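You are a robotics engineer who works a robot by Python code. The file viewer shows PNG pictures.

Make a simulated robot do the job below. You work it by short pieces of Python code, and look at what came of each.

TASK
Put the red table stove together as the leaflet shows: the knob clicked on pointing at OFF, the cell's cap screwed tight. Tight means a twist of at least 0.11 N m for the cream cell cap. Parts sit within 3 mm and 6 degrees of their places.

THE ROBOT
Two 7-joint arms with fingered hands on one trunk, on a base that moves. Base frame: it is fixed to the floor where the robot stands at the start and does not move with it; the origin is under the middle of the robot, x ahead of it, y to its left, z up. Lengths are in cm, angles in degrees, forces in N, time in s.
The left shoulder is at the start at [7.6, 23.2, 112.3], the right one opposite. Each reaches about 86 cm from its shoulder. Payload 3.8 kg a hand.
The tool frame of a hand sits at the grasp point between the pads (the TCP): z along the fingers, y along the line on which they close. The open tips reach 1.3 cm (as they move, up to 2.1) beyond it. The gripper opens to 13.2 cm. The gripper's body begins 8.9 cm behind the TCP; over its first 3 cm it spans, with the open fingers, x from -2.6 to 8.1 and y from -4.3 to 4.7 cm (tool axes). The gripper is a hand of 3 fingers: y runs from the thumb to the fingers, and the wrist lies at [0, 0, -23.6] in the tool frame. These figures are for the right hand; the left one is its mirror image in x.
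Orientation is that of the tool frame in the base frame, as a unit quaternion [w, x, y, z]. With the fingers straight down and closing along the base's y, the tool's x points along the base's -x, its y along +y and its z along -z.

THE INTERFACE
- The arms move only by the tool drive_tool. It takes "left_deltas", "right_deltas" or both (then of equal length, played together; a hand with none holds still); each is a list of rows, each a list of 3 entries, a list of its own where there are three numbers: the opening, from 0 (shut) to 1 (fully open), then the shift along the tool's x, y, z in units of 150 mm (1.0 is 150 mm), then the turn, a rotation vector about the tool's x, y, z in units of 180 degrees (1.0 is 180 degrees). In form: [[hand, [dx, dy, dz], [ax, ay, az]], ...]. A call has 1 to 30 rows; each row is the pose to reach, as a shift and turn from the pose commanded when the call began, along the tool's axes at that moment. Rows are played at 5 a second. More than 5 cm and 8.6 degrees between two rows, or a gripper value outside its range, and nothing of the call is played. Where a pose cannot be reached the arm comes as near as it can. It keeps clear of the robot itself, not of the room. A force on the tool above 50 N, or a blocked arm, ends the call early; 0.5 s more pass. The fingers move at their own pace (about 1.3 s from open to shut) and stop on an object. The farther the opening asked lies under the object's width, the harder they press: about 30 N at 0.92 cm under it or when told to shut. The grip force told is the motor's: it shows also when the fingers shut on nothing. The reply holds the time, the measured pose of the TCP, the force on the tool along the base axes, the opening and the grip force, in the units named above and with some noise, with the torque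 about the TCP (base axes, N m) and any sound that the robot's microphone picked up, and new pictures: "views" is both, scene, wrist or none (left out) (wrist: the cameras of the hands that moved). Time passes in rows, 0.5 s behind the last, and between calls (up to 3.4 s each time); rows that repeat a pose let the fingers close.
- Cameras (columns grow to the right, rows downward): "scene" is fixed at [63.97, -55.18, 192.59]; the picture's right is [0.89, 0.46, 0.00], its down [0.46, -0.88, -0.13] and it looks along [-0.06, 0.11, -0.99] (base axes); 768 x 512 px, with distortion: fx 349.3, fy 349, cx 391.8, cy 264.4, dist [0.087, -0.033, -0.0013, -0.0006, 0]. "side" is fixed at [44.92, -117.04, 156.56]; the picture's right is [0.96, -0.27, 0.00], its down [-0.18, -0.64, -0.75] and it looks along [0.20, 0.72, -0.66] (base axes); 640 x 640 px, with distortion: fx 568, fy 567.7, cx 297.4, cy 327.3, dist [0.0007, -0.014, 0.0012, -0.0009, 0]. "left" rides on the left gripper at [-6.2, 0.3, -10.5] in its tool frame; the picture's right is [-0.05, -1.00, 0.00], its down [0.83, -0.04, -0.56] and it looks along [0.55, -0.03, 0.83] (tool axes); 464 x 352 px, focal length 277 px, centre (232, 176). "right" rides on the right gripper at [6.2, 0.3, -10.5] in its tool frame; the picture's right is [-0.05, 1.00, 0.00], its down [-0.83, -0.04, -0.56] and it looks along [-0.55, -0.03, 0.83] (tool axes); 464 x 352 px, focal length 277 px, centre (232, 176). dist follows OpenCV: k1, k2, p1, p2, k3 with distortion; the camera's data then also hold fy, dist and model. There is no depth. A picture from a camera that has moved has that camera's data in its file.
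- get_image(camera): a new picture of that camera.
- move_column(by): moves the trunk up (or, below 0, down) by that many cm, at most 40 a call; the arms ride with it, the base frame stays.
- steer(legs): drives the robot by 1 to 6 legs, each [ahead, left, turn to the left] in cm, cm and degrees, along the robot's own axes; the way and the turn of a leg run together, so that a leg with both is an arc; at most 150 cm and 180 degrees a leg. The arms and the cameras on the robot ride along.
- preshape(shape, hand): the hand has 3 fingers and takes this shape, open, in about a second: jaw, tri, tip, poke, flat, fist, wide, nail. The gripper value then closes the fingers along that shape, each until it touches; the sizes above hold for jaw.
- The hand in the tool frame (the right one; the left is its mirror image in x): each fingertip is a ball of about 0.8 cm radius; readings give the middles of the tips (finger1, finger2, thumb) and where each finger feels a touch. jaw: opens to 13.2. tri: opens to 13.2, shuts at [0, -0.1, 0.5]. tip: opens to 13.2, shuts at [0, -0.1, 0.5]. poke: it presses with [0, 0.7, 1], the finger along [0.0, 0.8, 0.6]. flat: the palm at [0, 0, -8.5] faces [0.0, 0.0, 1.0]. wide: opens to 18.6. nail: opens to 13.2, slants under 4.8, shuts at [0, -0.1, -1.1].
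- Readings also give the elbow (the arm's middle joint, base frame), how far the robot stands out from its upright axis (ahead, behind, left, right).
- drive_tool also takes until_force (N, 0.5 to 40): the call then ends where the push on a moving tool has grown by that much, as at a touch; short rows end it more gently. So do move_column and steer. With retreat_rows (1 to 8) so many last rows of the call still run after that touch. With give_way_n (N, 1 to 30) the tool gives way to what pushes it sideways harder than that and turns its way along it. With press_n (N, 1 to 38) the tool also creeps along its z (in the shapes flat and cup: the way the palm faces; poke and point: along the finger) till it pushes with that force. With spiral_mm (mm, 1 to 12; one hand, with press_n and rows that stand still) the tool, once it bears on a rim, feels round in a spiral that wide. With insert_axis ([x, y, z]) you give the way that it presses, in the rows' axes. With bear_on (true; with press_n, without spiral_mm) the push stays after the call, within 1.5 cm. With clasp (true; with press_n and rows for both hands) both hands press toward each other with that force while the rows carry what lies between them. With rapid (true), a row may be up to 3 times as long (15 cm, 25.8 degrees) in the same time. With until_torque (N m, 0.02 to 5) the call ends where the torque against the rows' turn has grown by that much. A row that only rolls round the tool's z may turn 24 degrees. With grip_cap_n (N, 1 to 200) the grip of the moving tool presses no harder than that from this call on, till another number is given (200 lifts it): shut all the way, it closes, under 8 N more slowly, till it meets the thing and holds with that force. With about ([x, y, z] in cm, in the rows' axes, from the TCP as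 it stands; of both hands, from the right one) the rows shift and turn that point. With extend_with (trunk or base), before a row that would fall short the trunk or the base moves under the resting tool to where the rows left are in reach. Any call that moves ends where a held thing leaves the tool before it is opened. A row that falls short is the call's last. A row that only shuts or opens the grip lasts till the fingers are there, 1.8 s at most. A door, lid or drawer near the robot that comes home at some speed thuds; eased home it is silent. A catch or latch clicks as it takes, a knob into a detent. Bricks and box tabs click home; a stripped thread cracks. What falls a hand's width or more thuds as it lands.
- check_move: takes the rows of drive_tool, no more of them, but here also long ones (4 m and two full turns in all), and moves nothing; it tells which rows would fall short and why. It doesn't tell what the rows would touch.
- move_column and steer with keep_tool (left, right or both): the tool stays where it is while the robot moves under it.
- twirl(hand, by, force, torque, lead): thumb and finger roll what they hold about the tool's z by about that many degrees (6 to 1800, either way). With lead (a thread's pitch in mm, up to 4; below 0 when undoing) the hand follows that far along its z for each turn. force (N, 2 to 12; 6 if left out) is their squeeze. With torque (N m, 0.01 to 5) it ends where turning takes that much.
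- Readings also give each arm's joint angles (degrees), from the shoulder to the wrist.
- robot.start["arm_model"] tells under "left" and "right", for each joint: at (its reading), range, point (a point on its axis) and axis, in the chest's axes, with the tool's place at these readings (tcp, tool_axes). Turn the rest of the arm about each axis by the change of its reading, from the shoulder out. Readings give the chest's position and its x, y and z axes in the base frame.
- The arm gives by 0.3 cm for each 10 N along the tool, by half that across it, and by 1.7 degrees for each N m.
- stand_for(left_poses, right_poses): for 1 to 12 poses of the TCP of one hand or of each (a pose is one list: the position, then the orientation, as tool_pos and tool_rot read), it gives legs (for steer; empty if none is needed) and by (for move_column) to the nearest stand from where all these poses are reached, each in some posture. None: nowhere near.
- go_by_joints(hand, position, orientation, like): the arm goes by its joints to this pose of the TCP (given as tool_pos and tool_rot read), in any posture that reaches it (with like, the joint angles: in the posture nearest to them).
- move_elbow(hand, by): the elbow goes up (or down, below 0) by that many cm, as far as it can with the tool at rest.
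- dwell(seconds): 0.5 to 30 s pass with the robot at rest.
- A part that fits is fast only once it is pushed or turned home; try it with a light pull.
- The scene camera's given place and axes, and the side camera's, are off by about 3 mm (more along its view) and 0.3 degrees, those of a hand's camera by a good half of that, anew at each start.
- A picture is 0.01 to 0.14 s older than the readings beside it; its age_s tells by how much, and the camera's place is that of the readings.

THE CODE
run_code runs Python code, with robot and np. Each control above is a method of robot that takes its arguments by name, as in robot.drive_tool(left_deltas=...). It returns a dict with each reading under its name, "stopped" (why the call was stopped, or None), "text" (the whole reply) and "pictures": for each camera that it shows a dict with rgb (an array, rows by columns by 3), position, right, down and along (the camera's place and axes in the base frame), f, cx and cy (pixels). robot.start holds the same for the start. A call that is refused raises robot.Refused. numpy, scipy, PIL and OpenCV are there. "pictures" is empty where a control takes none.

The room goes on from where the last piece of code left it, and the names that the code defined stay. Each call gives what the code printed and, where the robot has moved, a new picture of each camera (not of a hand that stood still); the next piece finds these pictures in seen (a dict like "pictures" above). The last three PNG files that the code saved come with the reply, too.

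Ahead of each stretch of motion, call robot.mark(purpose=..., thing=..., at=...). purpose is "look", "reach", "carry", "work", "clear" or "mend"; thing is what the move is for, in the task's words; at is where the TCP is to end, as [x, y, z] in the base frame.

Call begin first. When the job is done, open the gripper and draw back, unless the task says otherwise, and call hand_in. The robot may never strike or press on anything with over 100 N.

Request:
begin()

```text
The code runs in /workdir/runs/start0.
time_s: 0.0
left_tool_pos: [43.49, -6.0, 109.48]
left_tool_rot: [0.0, 0.001, 1.0, -0.001]
left_contact_force: [1.2, 0.2, -0.6]
left_wrist_torque: [-0.03, 0.01, 0.02]
left_width: 13.19
left_finger_force: 0.1
left_shape: jaw
left_fingertips: [[-1.14, 7.35, 0.56], [1.29, 7.41, 0.5], [-0.01, -7.53, 0.38]]
left_joint angles: [140.6, 34.5, -78.0, 81.7, -61.4, 96.9, -10.0]
left_elbow: [35.6, 22.36, 128.03]
right_tool_pos: [25.55, -35.67, 107.59]
right_tool_rot: [0.0, 0.0, 1.0, 0.0]
right_contact_force: [0.3, -0.7, -0.9]
right_wrist_torque: [0.01, 0.07, 0.0]
right_width: 13.19
right_finger_force: 0.2
right_shape: jaw
right_fingertips: [[1.12, 7.39, 0.53], [-1.17, 7.32, 0.47], [-0.06, -7.46, 0.4]]
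right_joint angles: [-7.7, 99.5, 74.6, 129.3, -52.3, 115.2, 144.5]
right_elbow: [8.53, -55.73, 116.97]
trunk travel left (down, up): [-40.3, 7.8]
robot x, y, heading: [-0.26, -0.24, 0.4]
stands out: [52.3, 28.0, 30.4, 62.7]
chest position: [3.2, 0.1, 110.36]
chest axes: [[0.9181, 0.0, -0.3963], [0.0, 1.0, 0.0], [0.3963, 0.0, 0.9181]]
at 0 s; pictures: scene, right, left, side
```

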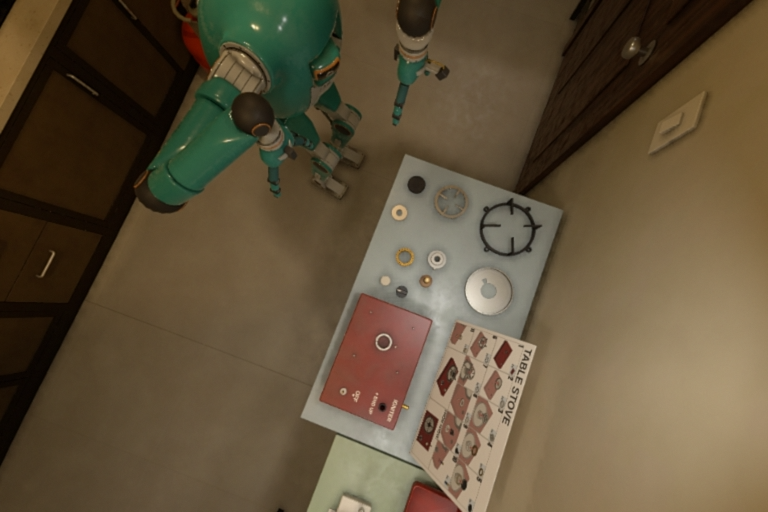

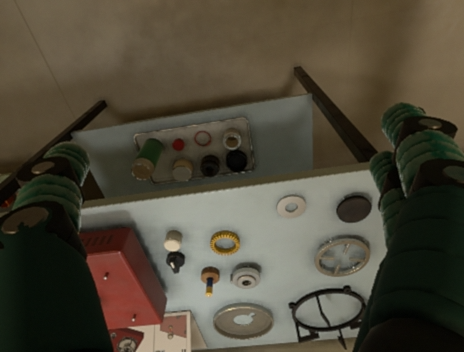

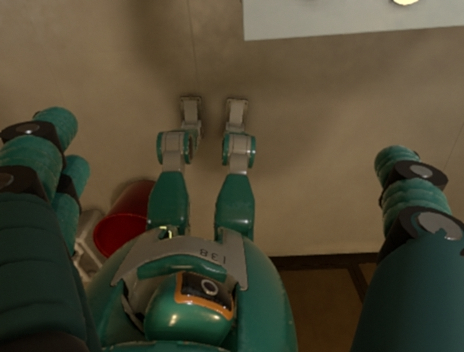

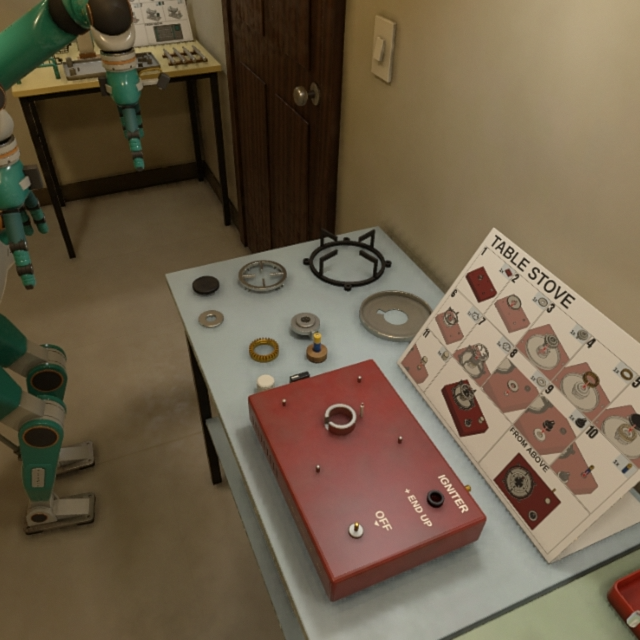

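```python
import numpy as np, cv2, os
from PIL import Image
print(robot.start.keys())
P=robot.start['pictures']
for k,v in P.items():
    print(k,{a:(b if a!='rgb' else b.shape) for a,b in v.items()})
def crop(img,box,s,name):
    x0,y0,x1,y1=box
    c=cv2.resize(img[y0:y1,x0:x1],None,fx=s,fy=s,interpolation=cv2.INTER_CUBIC)
    Image.fromarray(c).save(name)
crop(P['side']['rgb'],(390,220,640,570),4,'a.png')
crop(P['scene']['rgb'],(400,310,550,512),6,'b.png')
crop(P['scene']['rgb'],(290,140,570,440),4,'c.png')
print(robot.start['arm_model'])
print(os.getcwd(),os.listdir('.'))
```

```text
dict_keys(['stopped', 'text', 'time_s', 'left_tool_pos', 'left_tool_rot', 'left_contact_force', 'left_wrist_torque', 'left_width', 'left_finger_force', 'left_shape', 'left_fingertips', 'left_joint angles', 'left_elbow', 'right_tool_pos', 'right_tool_rot', 'right_contact_force', 'right_wrist_torque', 'right_width', 'right_finger_force', 'right_shape', 'right_fingertips', 'right_joint angles', 'right_elbow', 'trunk travel left (down, up)', 'robot x, y, heading', 'stands out', 'chest position', 'chest axes', 'pictures', 'arm_model'])
scene {'position': array([ 63.97, -55.18, 192.59]), 'right': array([0.8874, 0.461 , 0.    ]), 'down': array([ 0.4572, -0.8801, -0.1278]), 'along': array([-0.0589,  0.1134, -0.9918]), 'f': 349.3, 'cx': 391.8, 'cy': 264.4, 'fy': 349.0, 'dist': array([ 0.087 , -0.033 , -0.0013, -0.0006,  0.    ]), 'model': 'radial', 'age_s': 0.04, 'rgb': (512, 768, 3)}
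right {'position': array([ 19.57, -35.27, 118.13]), 'right': array([ 0.0515,  0.9987, -0.0017]), 'down': array([ 0.8315, -0.0419,  0.5539]), 'along': array([ 0.5531, -0.0299, -0.8326]), 'f': 277.4, 'cx': 232.0, 'cy': 176.0, 'age_s': 0.021, 'rgb': (352, 464, 3)}
left {'position': array([ 49.63,  -5.62, 119.97]), 'right': array([ 5.280e-02, -9.986e-01, -6.000e-04]), 'down': array([-0.8312, -0.0443,  0.5541]), 'along': array([-0.5535, -0.0287, -0.8324]), 'f': 277.4, 'cx': 232.0, 'cy': 176.0, 'age_s': 0.044, 'rgb': (352, 464, 3)}
side {'position': array([  44.92, -117.04,  156.56]), 'right': array([ 0.9627, -0.2707,  0.    ]), 'down': array([-0.179 , -0.6363, -0.7504]), 'along': array([ 0.2031,  0.7223, -0.661 ]), 'f': 568.0, 'cx': 297.4, 'cy': 327.3, 'fy': 567.7, 'dist': array([ 0.0007, -0.014 ,  0.0012, -0.0009,  0.    ]), 'model': 'radial', 'age_s': 0.086, 'rgb': (640, 640, 3)}
{'left': {'at': [140.55, 34.52, -77.98, 81.71, -61.45, 96.87, -10.01], 'range': [[-66.0, 170.0], [-23.0, 147.0], [-147.0, 147.0], [2.0, 144.0], [-164.0, 164.0], [-115.0, 115.0], [-172.0, 172.0]], 'point': [[2.0, 17.39, 0.0], [3.3, 23.22, 3.45], [9.16, 23.87, 11.12], [22.92, 22.42, 29.19], [25.75, 13.73, 33.18], [28.01, -6.05, 36.8], [30.19, -6.05, 31.75]], 'axis': [[0.0, -0.9553, -0.2955], [-0.7722, -0.1878, 0.607], [-0.6065, -0.0667, -0.7923], [0.7947, -0.0204, -0.6067], [-0.1115, 0.9775, -0.1789], [0.904, 0.1745, 0.3904], [-0.3965, 0.0003, 0.918]], 'slides': [False, False, False, False, False, False, False], 'tcp': [37.38, -6.06, 15.11], 'tool_axes': [[-0.918, -0.0007, -0.3965], [-0.0005, 1.0, -0.0006], [0.3965, -0.0003, -0.918]]}, 'right': {'at': [-7.69, 99.46, 74.59, 129.32, -52.35, 115.16, 144.54], 'range': [[-66.0, 170.0], [-23.0, 147.0], [-147.0, 147.0], [2.0, 144.0], [-164.0, 164.0], [-115.0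, 115.0], [-172.0, 172.0]], 'point': [[2.0, -17.39, 0.0], [1.73, -24.29, 0.02], [1.55, -33.82, 1.62], [2.3, -55.65, 8.04], [5.99, -50.61, 15.82], [12.34, -35.69, 27.92], [14.52, -35.69, 22.88]], 'axis': [[0.0, -0.9553, 0.2955], [-0.991, 0.0395, 0.1278], [-0.018, -0.9861, 0.1654], [-0.9202, 0.0811, 0.3831], [0.314, 0.7373, 0.5982], [-0.7473, 0.5806, -0.3233], [0.3966, -0.0007, -0.918]], 'slides': [False, False, False, False, False, False, False], 'tcp': [21.71, -35.71, 6.23], 'tool_axes': [[-0.918, 0.0005, -0.3966], [0.0007, 1.0, -0.0004], [0.3966, -0.0007, -0.918]]}}
/workdir/runs/start0 ['now.json', '.link', '.new', 'a.png', '.mark', 'c.png', '.shown', 'printed.txt', 'pics', 'b.png']
at 0 s; pictures: a.png, b.png, c.png
```

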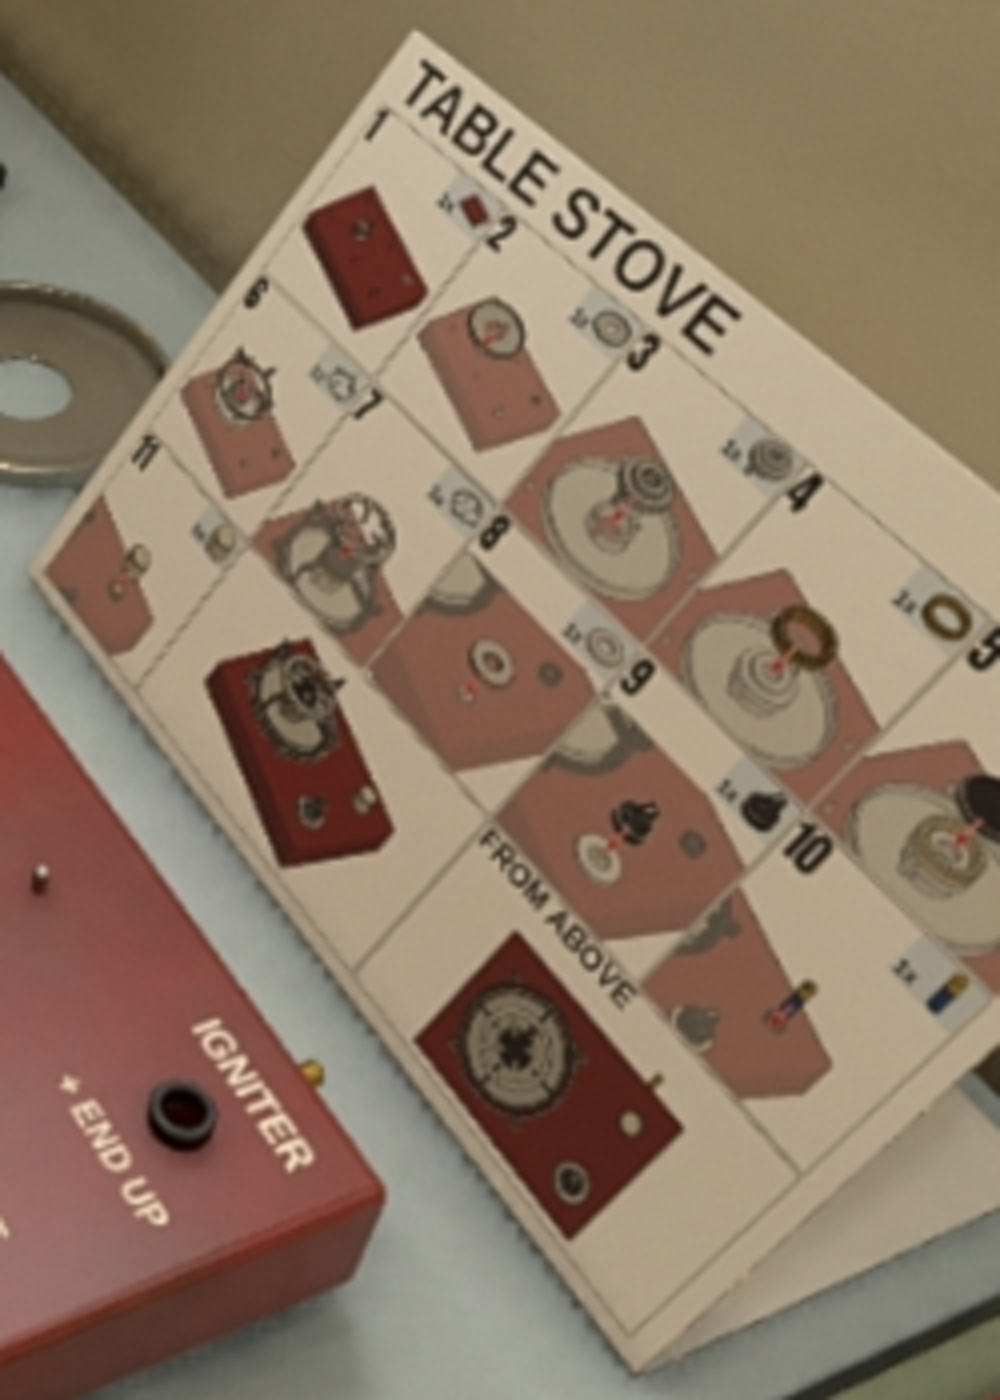

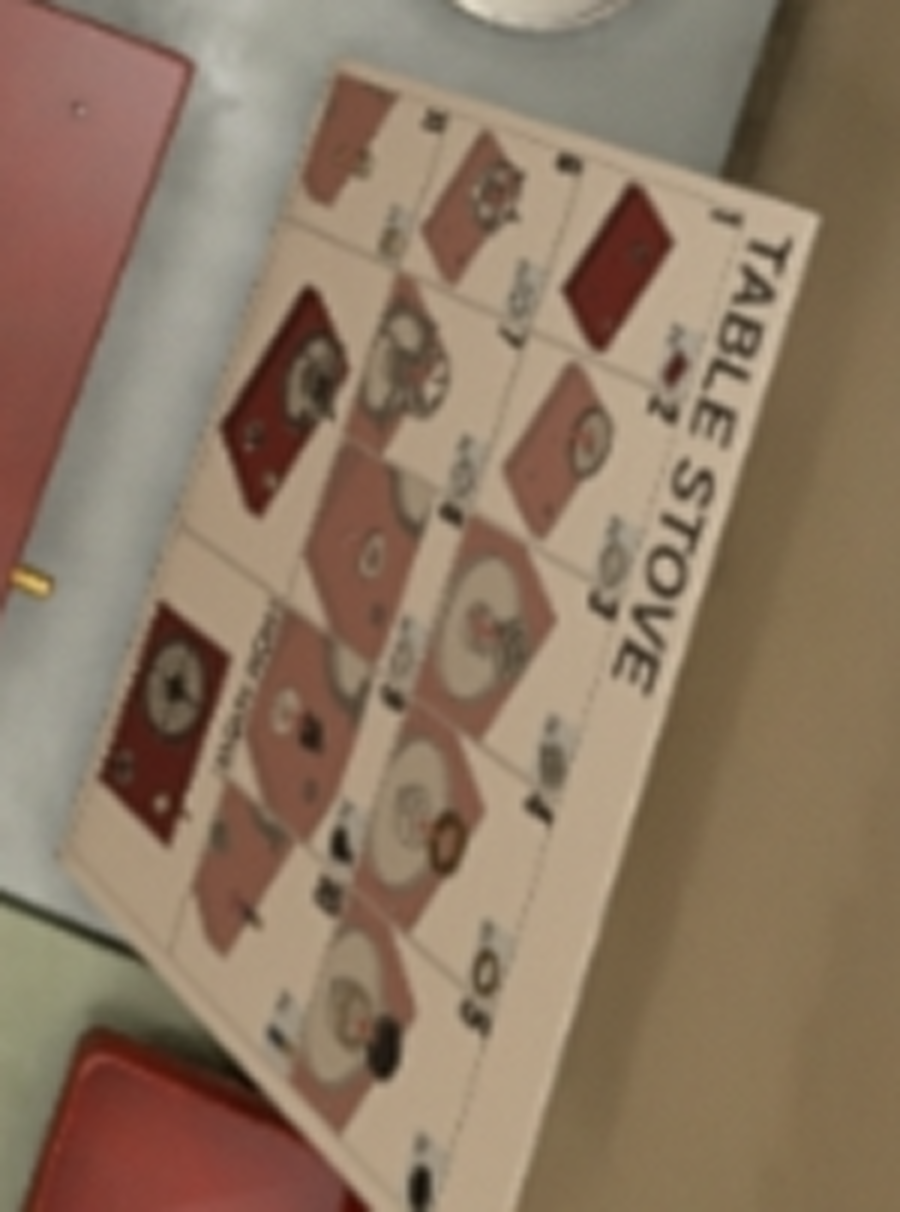

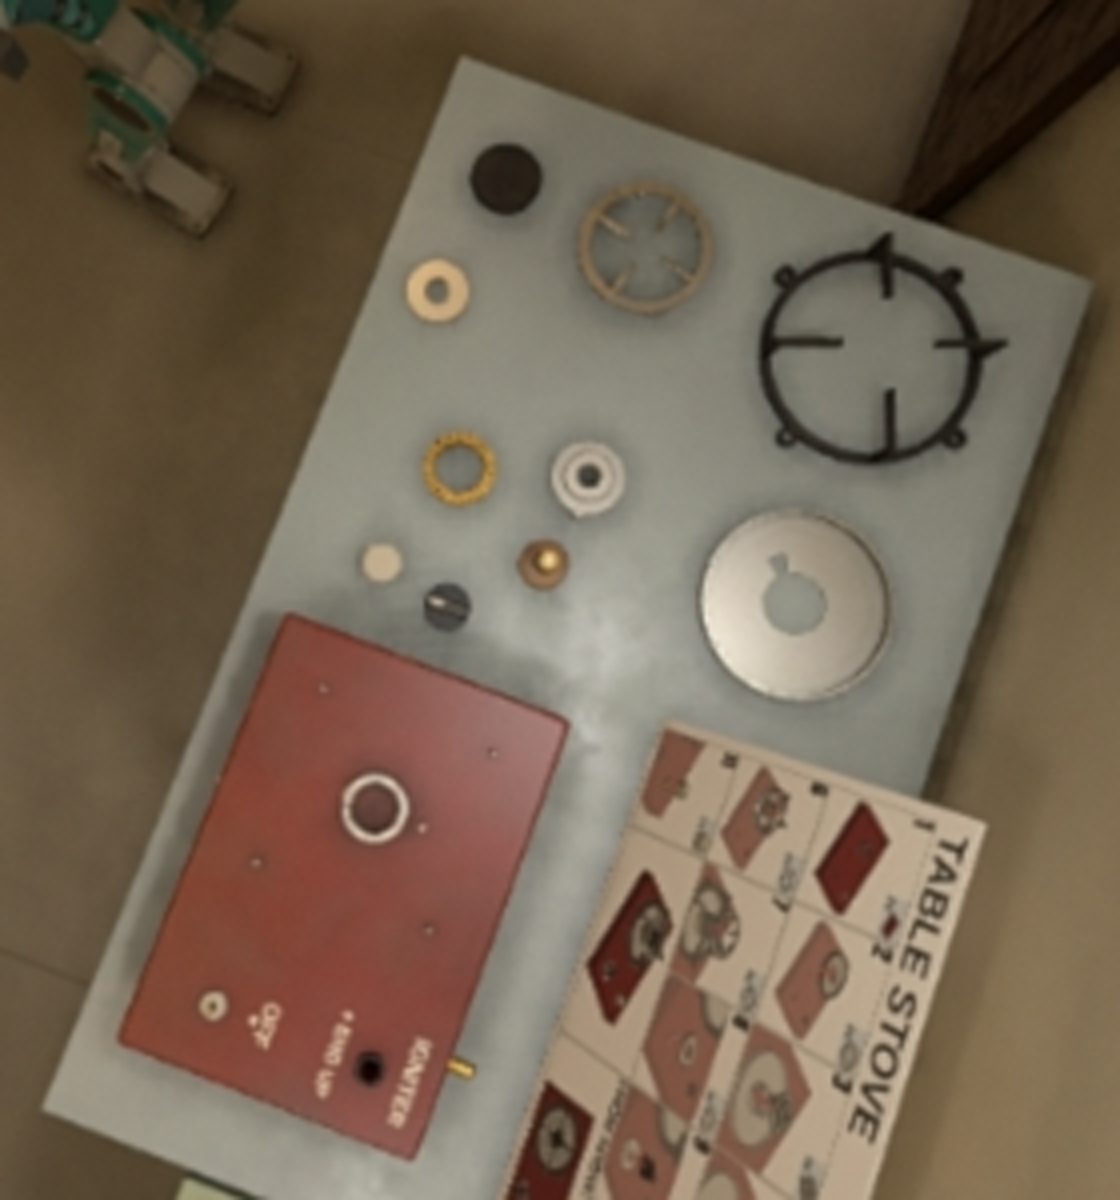

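```python
def avg(cam,n=12):
    ims=[]
    for i in range(n):
        r=robot.get_image(camera=cam)
        p=r['pictures'][cam]
        ims.append(p['rgb'].astype(np.float32))
    p=dict(p); p['rgb']=np.clip(np.mean(ims,0),0,255).astype(np.uint8); p['f32']=np.mean(ims,0)
    return p
r=robot.get_image(camera='side'); print(r.keys(), r['text'])
SC=avg('scene',16); SD=avg('side',16); RT=avg('right',16)
def crop(img,box,s,name,gain=1.0,grid=None):
    x0,y0,x1,y1=box
    c=cv2.resize(img[y0:y1,x0:x1],None,fx=s,fy=s,interpolation=cv2.INTER_LANCZOS4)
    c=np.clip(c.astype(np.float32)*gain,0,255).astype(np.uint8)
    if grid:
        for x in range((x0//grid+1)*grid,x1,grid):
            X=int((x-x0+0.5)*s); cv2.line(c,(X,0),(X,8),(0,255,255),1); cv2.putText(c,str(x),(X-12,20),0,0.4,(0,255,255),1)
        for y in range((y0//grid+1)*grid,y1,grid):
            Y=int((y-y0+0.5)*s); cv2.line(c,(0,Y),(8,Y),(0,255,255),1); cv2.putText(c,str(y),(10,Y+4),0,0.4,(0,255,255),1)
    Image.fromarray(c).save(name)
    return c
crop(SD['f32'],(180,220,440,400),5,'a.png',1.3,20)
crop(SD['f32'],(240,350,500,600),5,'b.png',1.3,20)
crop(RT['f32'],(130,180,400,352),5,'c.png',1.4,20)
```

```text
dict_keys(['stopped', 'text', 'taken', 'pictures']) taken
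at 0 s; pictures: a.png, b.png, c.png
```

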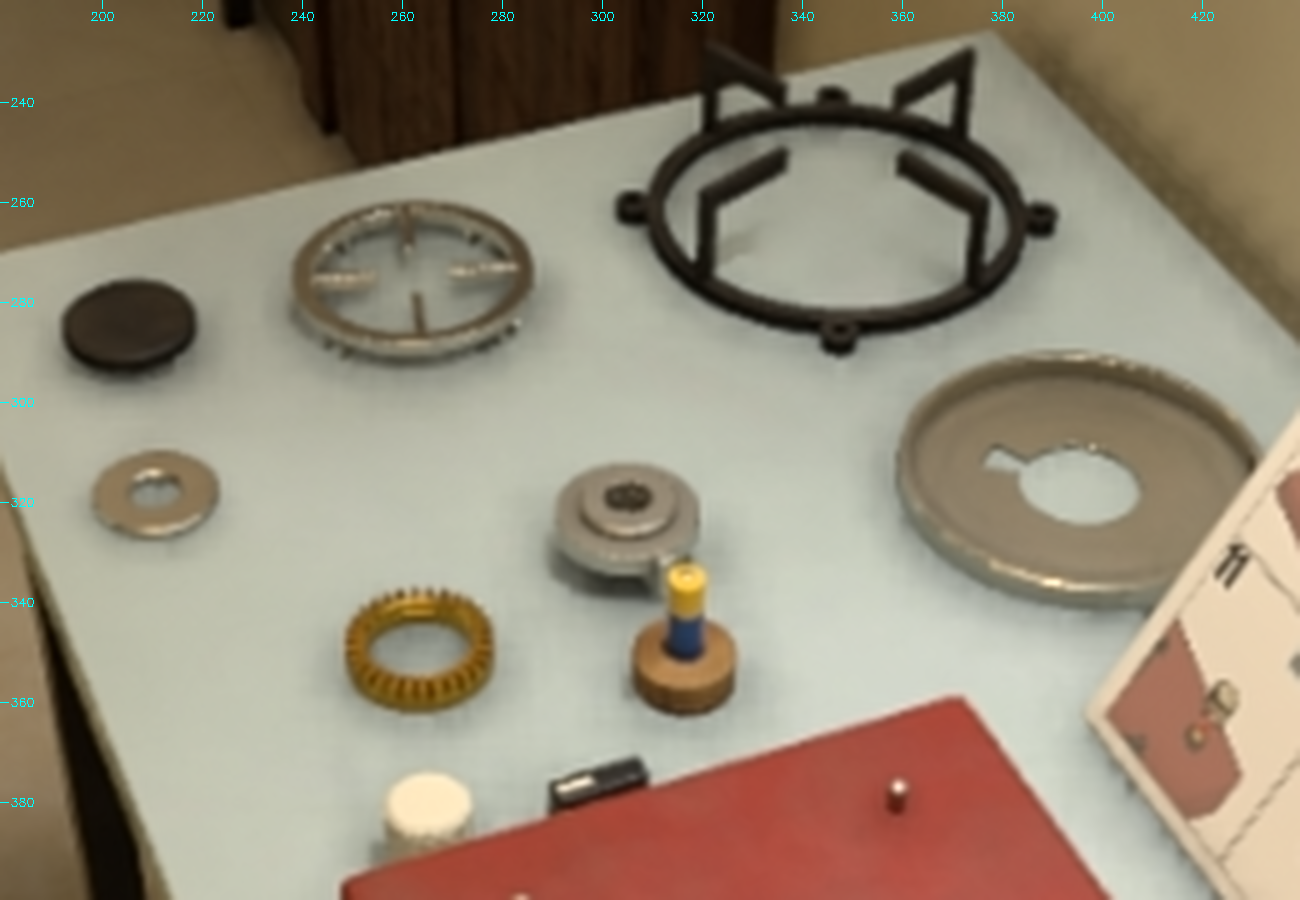

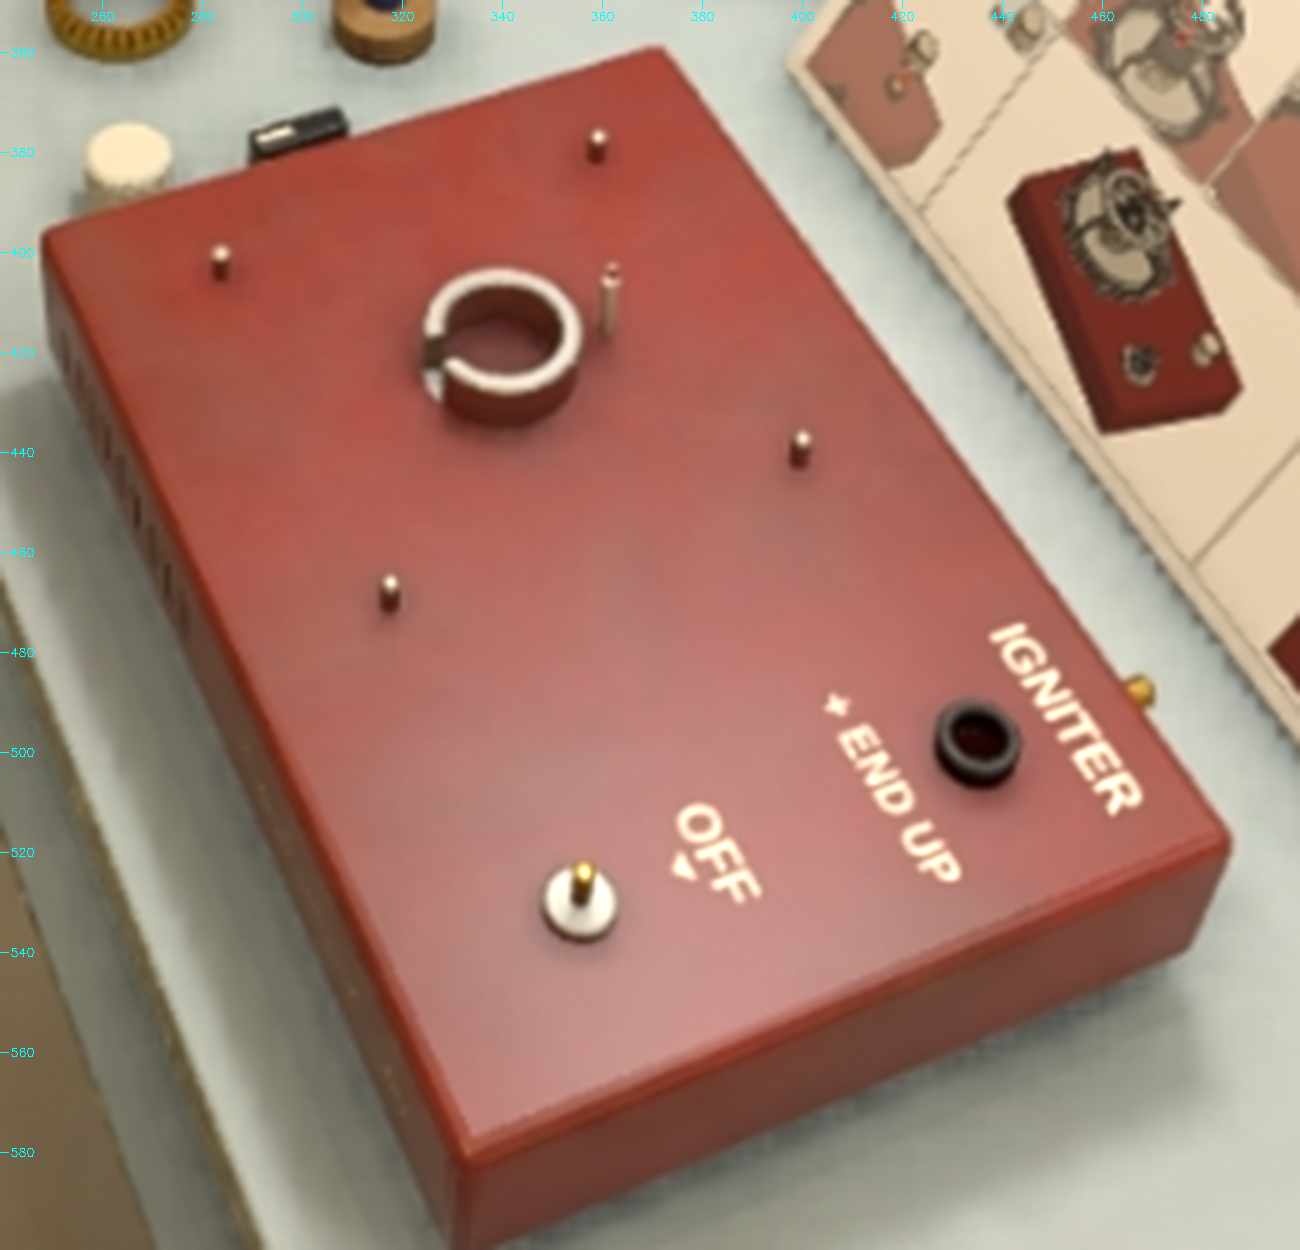

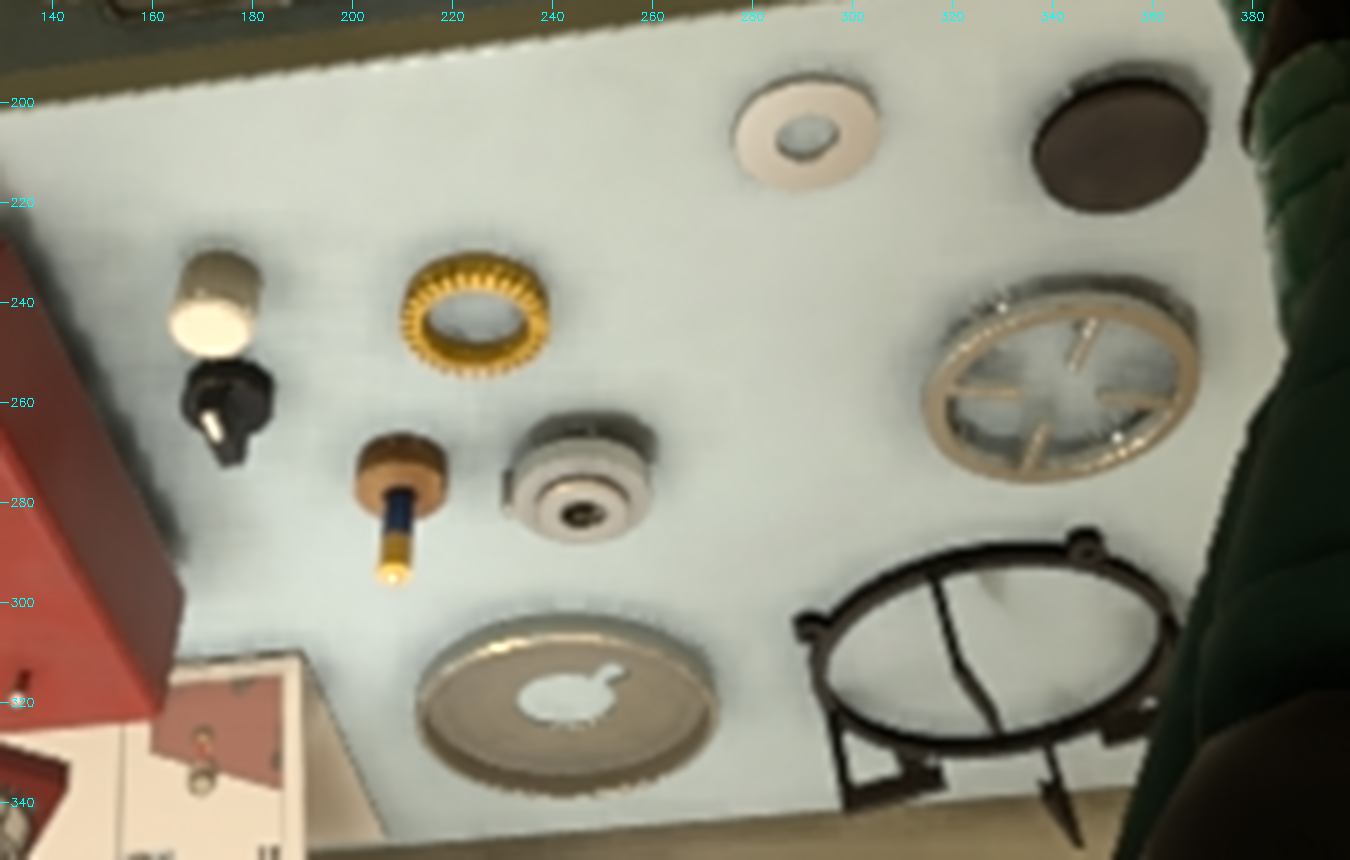

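```python
crop(SC['f32'],(370,160,550,320),8,'a.png',1.3,10)
crop(SC['f32'],(295,280,445,440),8,'b.png',1.3,10)
# rectify leaflet from side: corners
src=np.float32([[493.5,227.5],[398,363.5],[549.5,562],[640,480]])
def proj(c,X):
    X=np.atleast_2d(np.array(X,float))-c['position']
    x=X@c['right']/(X@c['along']); y=X@c['down']/(X@c['along'])
    if 'dist' in c:
        k1,k2,p1,p2,k3=c['dist']; r2=x*x+y*y; g=1+k1*r2+k2*r2*r2+k3*r2**3
        x,y=x*g+2*p1*x*y+p2*(r2+2*x*x), y*g+p1*(r2+2*y*y)+2*p2*x*y
    return np.stack([c['cx']+c['f']*x,c['cy']+c.get('fy',c['f'])*y],-1)
def ray(c,uv):
    K=np.array([[c['f'],0,c['cx']],[0,c.get('fy',c['f']),c['cy']],[0,0,1]])
    n=cv2.undistortPoints(np.array(uv,float).reshape(-1,1,2),K,np.array(c.get('dist',np.zeros(5)),float)).reshape(-1,2)[0]
    d=n[0]*np.array(c['right'])+n[1]*np.array(c['down'])+np.array(c['along'])
    return np.array(c['position'],float),d/np.linalg.norm(d)
def onz(c,uv,z):
    o,d=ray(c,uv); return o+d*(z-o[2])/d[2]
def tri(*obs):
    A=np.zeros((3,3));b=np.zeros(3);R=[]
    for c,uv in obs:
        o,d=ray(c,uv);M=np.eye(3)-np.outer(d,d);A+=M;b+=M@o;R.append((o,M))
    X=np.linalg.solve(A,b)
    return X,[round(float(np.linalg.norm(M@(X-o))),2) for o,M in R]
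np.set_printoptions(precision=2,suppress=True,linewidth=150)
TL=tri((SD,(493.5,227.5)),(SC,(536,345.5)));BL=tri((SD,(398,363.5)),(SC,(456.5,320)));BR=tri((SD,(549.5,562)),(SC,(409.5,452)))
print(TL,BL,BR)
o=TL[0];ey=BL[0]-o;ex=BR[0]-BL[0]
W=1500;H=int(W*np.linalg.norm(ey)/np.linalg.norm(ex))
u,v=np.meshgrid(np.linspace(0,1,W),np.linspace(0,1,H))
X=o+u[...,None]*ex+v[...,None]*ey
m=proj(SD,X.reshape(-1,3)).reshape(H,W,2).astype(np.float32)
Image.fromarray(np.clip(cv2.remap(SD['f32'],m[...,0],m[...,1],cv2.INTER_LANCZOS4)*1.2,0,255).astype(np.uint8)).save('c.png')
```

```text
(array([ 98.43, -46.89, 106.49]), [0.2, 0.2]) (array([ 83.81, -48.71,  80.18]), [0.15, 0.15]) (array([ 88.39, -90.22,  80.05]), [0.42, 0.42])
at 0 s; pictures: a.png, b.png, c.png
```

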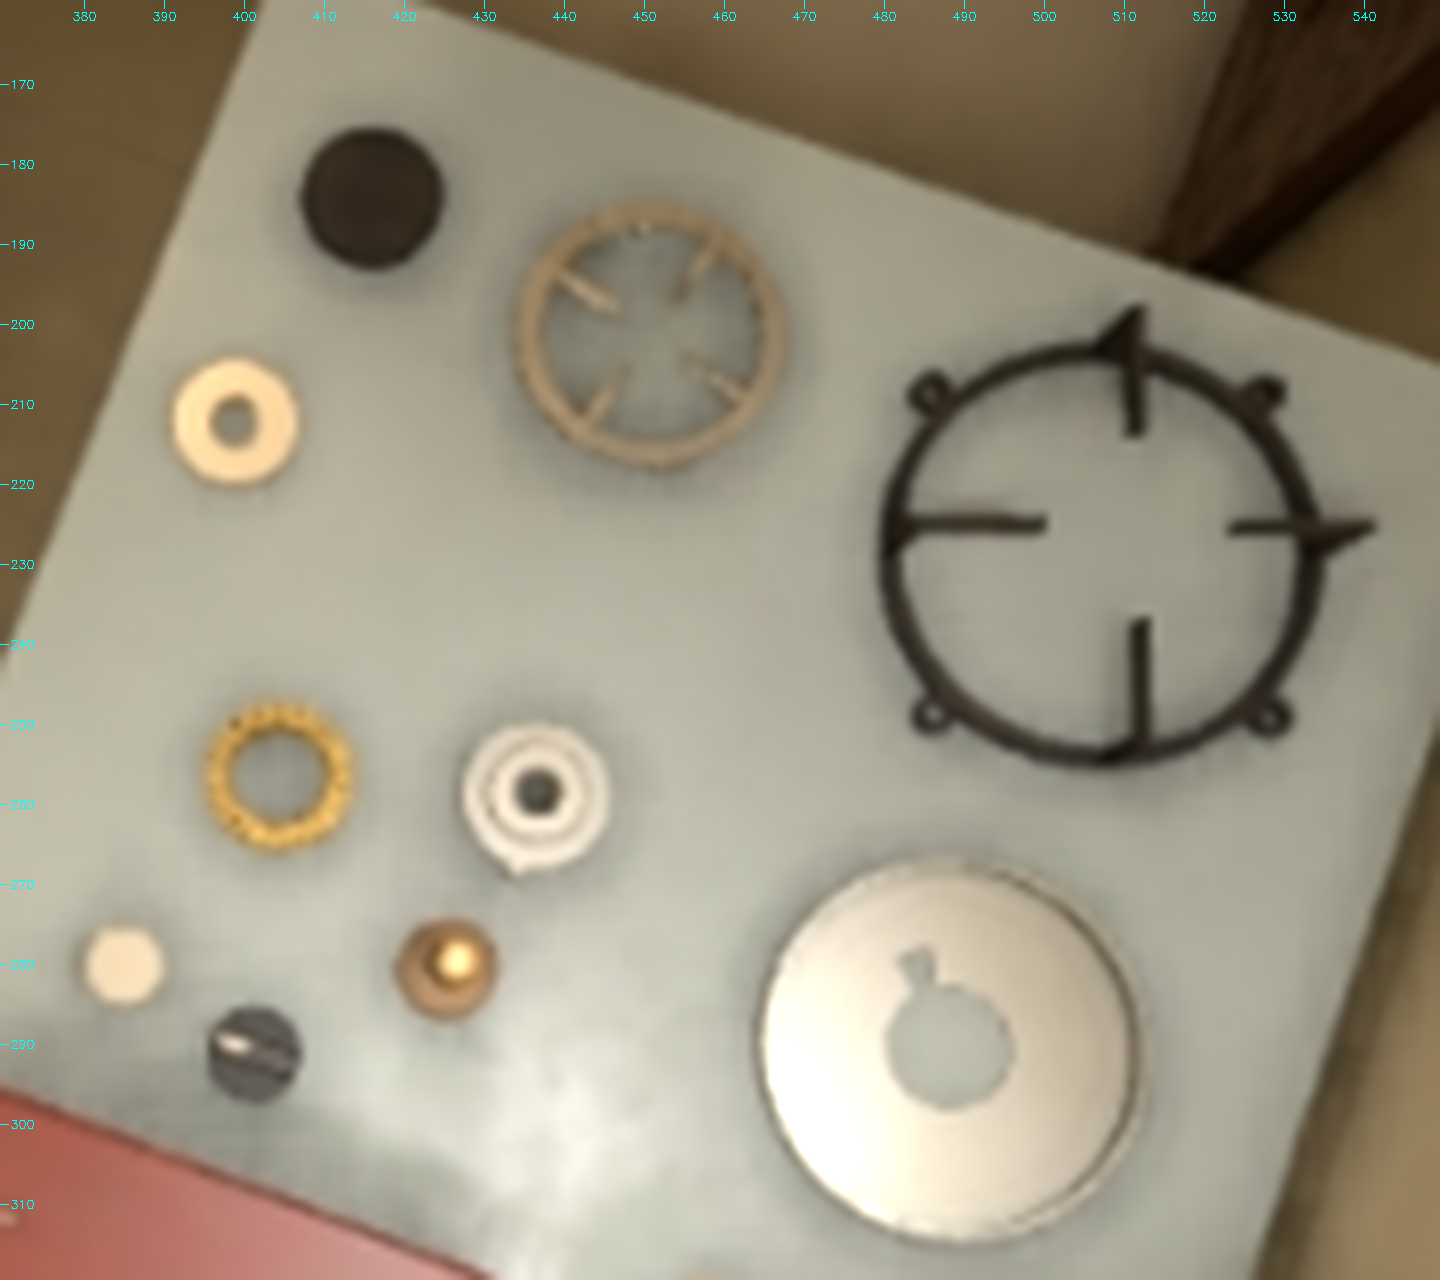

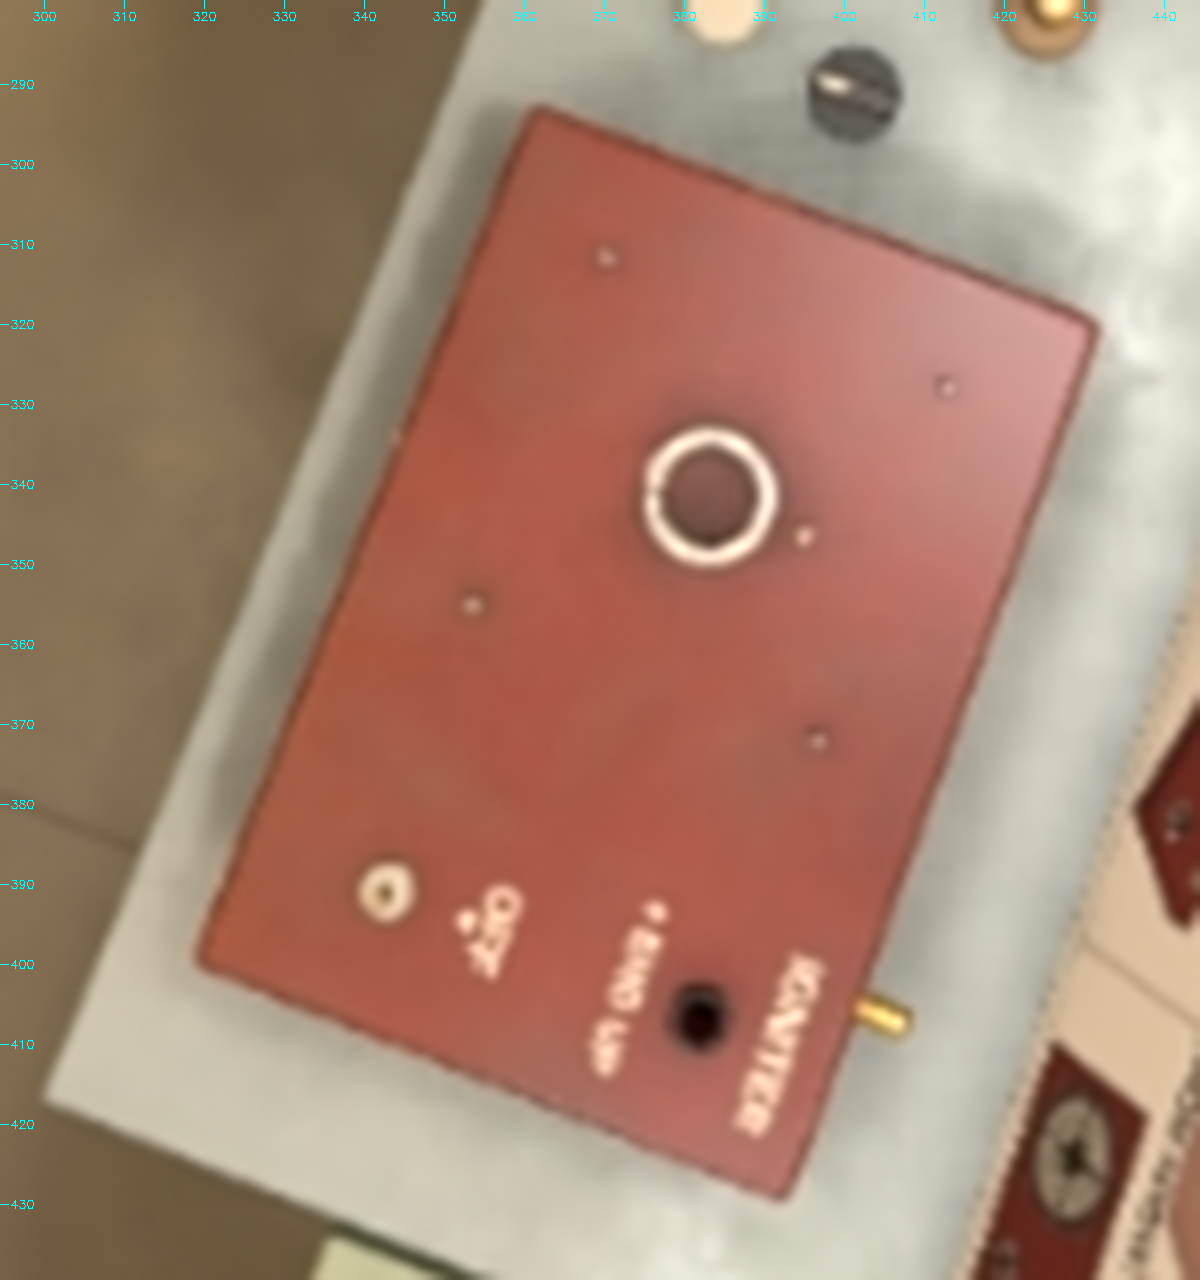

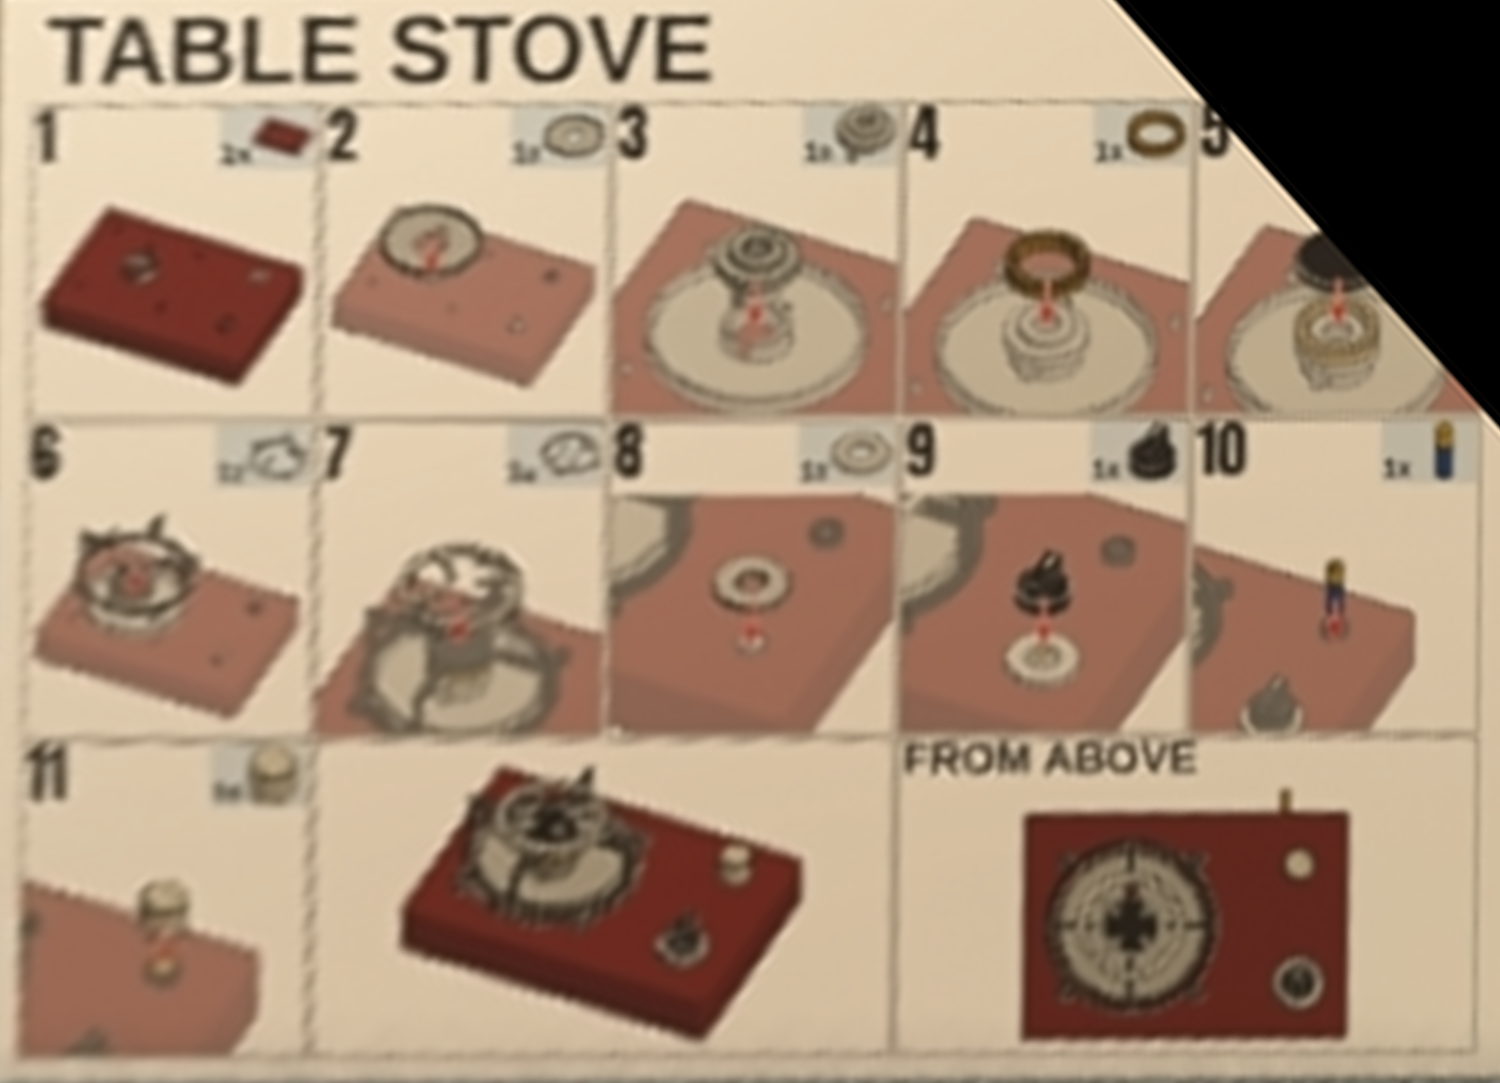

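```python
def cv(x0,y0,s): return lambda X,Y:(x0+X/s,y0+Y/s)
sa=cv(180,220,5); sb=cv(240,350,5); rc=cv(130,180,5); ca=cv(370,160,8); cb=cv(295,280,8)
F={
'blackcap':[(SD,sa(129,322)),(SC,ca(372,198)),(RT,rc(1120,148))],
'bezel':[(SD,sa(156,490)),(SC,ca(235,421)),(RT,rc(806,135))],
'reducer':[(SD,sa(412,272)),(SC,ca(652,335)),(RT,rc(1061,391))],
'crown':[(SD,sa(420,641)),(SC,ca(280,776)),(RT,rc(475,322))],
'burner':[(SD,sa(628,496)),(SC,ca(538,791)),(RT,rc(582,514))],
'celltop':[(SD,sa(687,573)),(SC,ca(456,959)),(RT,rc(393,574))],
'capcream':[(SD,sa(429,803)),(SC,ca(124,965)),(RT,rc(211,327))],
'knobmark':[(SD,sa(575,784)),(SC,ca(231,1043)),(RT,rc(212,428))],
'trayhole':[(SD,sa(1080,484)),(SC,ca(950,1046)),(RT,rc(566,700))],
'traynotch':[(SD,sa(999,459)),(SC,ca(917,965)),(RT,rc(613,673))],
'eyeA':[(SD,sa(633,203)),(SC,ca(931,393)),(RT,rc(1085,548))],
'eyeB':[(SD,sa(839,331)),(SC,ca(933,714)),(RT,rc(812,628))],
'eyeC':[(SD,sa(1040,214)),(SC,ca(1269,716))],
'eyeD':[(SD,sa(833,95)),(SC,ca(1264,394))],
'armtip1':[(SD,sa(784,150)),(SC,ca(1046,524))],
'armtip2':[(SD,sa(902,152)),(SC,ca(1140,619))],
'armtip3':[(SD,sa(897,92)),(SC,ca(1228,528))],
'armtip4':[(SD,sa(784,88)),(SC,ca(1134,437))],
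'armout3':[(SD,sa(972,48)),(SC,ca(1377,526))],
'armout4':[(SD,sa(707,42)),(SC,ca(1137,305))],
'pin1':[(SD,sb(221,253)),(SC,cb(607,258))],
'pin2':[(SD,sb(598,137)),(SC,cb(947,386))],
'pin3':[(SD,sb(803,438)),(SC,cb(818,740))],
'pin4':[(SD,sb(391,583)),(SC,cb(472,605))],
'collar':[(SD,sb(503,330)),(SC,cb(710,496))],
'electrode':[(SD,sb(612,268)),(SC,cb(805,537))],
'stemtop':[(SD,sb(584,871)),(SC,cb(384,893))],
'boss':[(SD,sb(580,901)),(SC,cb(387,892))],
'tube':[(SD,sb(978,739)),(SC,cb(699,1017))],
'off':[(SD,sb(684,868)),(SC,cb(467,918))],
'plus':[(SD,sb(837,705)),(SC,cb(656,912))],
'c1':[(SD,sb(42,234)),(SC,cb(534,102))],
'c2':[(SD,sb(660,44)),(SC,cb(1102,323))],
'c3':[(SD,sb(1232,836)),(SC,cb(786,1203))],
'c4':[(SD,sb(468,1160)),(SC,cb(193,964))],
'tablec':[(SD,sa(990,31)),(SC,(563,210.5))],
'tablec2':[(SD,(165.5,274)),(SC,(405.5,154))],
}
G={}
for k,v in F.items():
    G[k],e=tri(*v); print(k,G[k],e)
```

```text
blackcap [ 52.47 -15.38  81.02] [0.14, 0.25, 0.28]
bezel [ 51.77 -26.26  80.47] [0.19, 0.34, 0.29]
reducer [ 65.27 -15.28  81.06] [0.18, 0.22, 0.32]
crown [ 60.11 -38.55  80.96] [0.17, 0.26, 0.23]
burner [ 69.56 -34.7   82.92] [0.21, 0.29, 0.27]
celltop [ 69.56 -42.37  85.4 ] [0.25, 0.23, 0.22]
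capcream [ 58.19 -48.29  82.44] [0.2, 0.24, 0.14]
knobmark [ 63.38 -49.1   82.81] [0.2, 0.26, 0.11]
trayhole [ 88.87 -35.83  79.99] [0.23, 0.29, 0.27]
traynotch [ 86.26 -33.47  80.1 ] [0.15, 0.24, 0.22]
eyeA [ 76.5  -12.18  80.62] [0.21, 0.27, 0.34]
eyeB [ 82.4  -24.01  80.52] [0.3, 0.21, 0.29]
eyeC [ 94.34 -17.97  80.71] [0.27, 0.27]
eyeD [88.43 -6.1  80.93] [0.19, 0.19]
armtip1 [ 82.18 -16.57  85.54] [0.15, 0.15]
armtip2 [ 87.01 -18.43  85.76] [0.23, 0.23]
armtip3 [ 88.5  -13.66  85.72] [0.27, 0.27]
armtip4 [ 83.69 -12.01  85.75] [0.18, 0.18]
armout3 [ 93.38 -10.98  85.66] [0.15, 0.15]
armout4 [81.52 -7.17 85.71] [0.17, 0.17]
pin1 [ 58.99 -58.8   88.33] [0.13, 0.13]
pin2 [ 72.27 -57.17  88.21] [0.17, 0.17]
pin3 [ 73.81 -70.45  88.24] [0.18, 0.18]
pin4 [ 60.5  -72.01  88.24] [0.15, 0.15]
collar [ 66.37 -64.61  88.88] [0.16, 0.16]
electrode [ 69.99 -64.19  90.15] [0.14, 0.14]
stemtop [ 62.53 -82.06  88.65] [0.23, 0.23]
boss [ 62.52 -82.26  87.48] [0.15, 0.15]
tube [ 74.47 -80.85  87.79] [0.24, 0.24]
off [ 65.55 -81.87  87.03] [0.22, 0.22]
plus [ 71.45 -78.53  87.23] [0.19, 0.19]
c1 [ 53.82 -54.99  86.69] [0.22, 0.22]
c2 [ 76.43 -52.47  86.96] [0.16, 0.16]
c3 [ 80.08 -85.04  87.1 ] [0.18, 0.18]
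c4 [ 57.58 -87.68  86.97] [0.21, 0.21]
tablec [98.8  -0.98 79.84] [0.21, 0.21]
tablec2 [44.27 -6.93 79.67] [0.19, 0.19]
at 0 s; pictures: none, as the robot has not moved
```

```python
from scipy.spatial.transform import Rotation as Rot
ps=[robot.get_image(camera='right')['pictures']['right'] for i in range(8)]
print(np.array([np.r_[p['position'],p['along']*100,p['right']*100] for p in ps]))
def q2R(q): return Rot.from_quat([q[1],q[2],q[3],q[0]]).as_matrix()
def R2q(R):
    x,y,z,w=Rot.from_matrix(R).as_quat(); return [float(w),float(x),float(y),float(z)]
R0=np.diag([-1.,1,-1])
def Rz(a): return Rot.from_euler('z',a,degrees=True).as_matrix()
def Rd(yaw): return Rz(yaw)@R0
def yawof(R): return float(np.degrees(np.arctan2(-R[1,0],-R[0,0])))
def pose(p,yaw): return [list(map(float,p)),R2q(Rd(yaw))]
for poses in ([pose([88.9,-35.8,81],0),pose([85,-15,86],0),pose([52.5,-15.4,81],0),pose([66.4,-64.6,90],0),pose([74.5,-81,90],0),pose([62.5,-82,90],0)],):
    try:
        print(robot.stand_for(right_poses=poses))
    except Exception as e:
        print(e)
        print(robot.stand_for(right_poses=[p[0]+p[1] for p in poses]))
```

```text
[[ 19.57 -35.27 118.13  55.31  -2.99 -83.26   5.15  99.87  -0.17]
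 [ 19.57 -35.27 118.13  55.31  -2.99 -83.26   5.15  99.87  -0.17]
 [ 19.57 -35.27 118.13  55.31  -2.99 -83.26   5.15  99.87  -0.17]
 [ 19.57 -35.27 118.13  55.31  -2.99 -83.26   5.15  99.87  -0.17]
 [ 19.57 -35.27 118.13  55.31  -2.99 -83.26   5.15  99.87  -0.17]
 [ 19.57 -35.27 118.13  55.31  -2.99 -83.26   5.15  99.87  -0.17]
 [ 19.57 -35.27 118.13  55.31  -2.99 -83.26   5.15  99.87  -0.17]
 [ 19.57 -35.27 118.13  55.31  -2.99 -83.26   5.15  99.87  -0.17]]
a pose must be a list of 7 entries
{'stopped': None, 'text': 'legs: [[22.5, -37.5, 0.0], [0.0, 0.0, 60.0]]\nby: 0.0', 'legs': [[22.5, -37.5, 0.0], [0.0, 0.0, 60.0]], 'by': 0.0, 'pictures': {}}
at 0 s; pictures: scene, side
```

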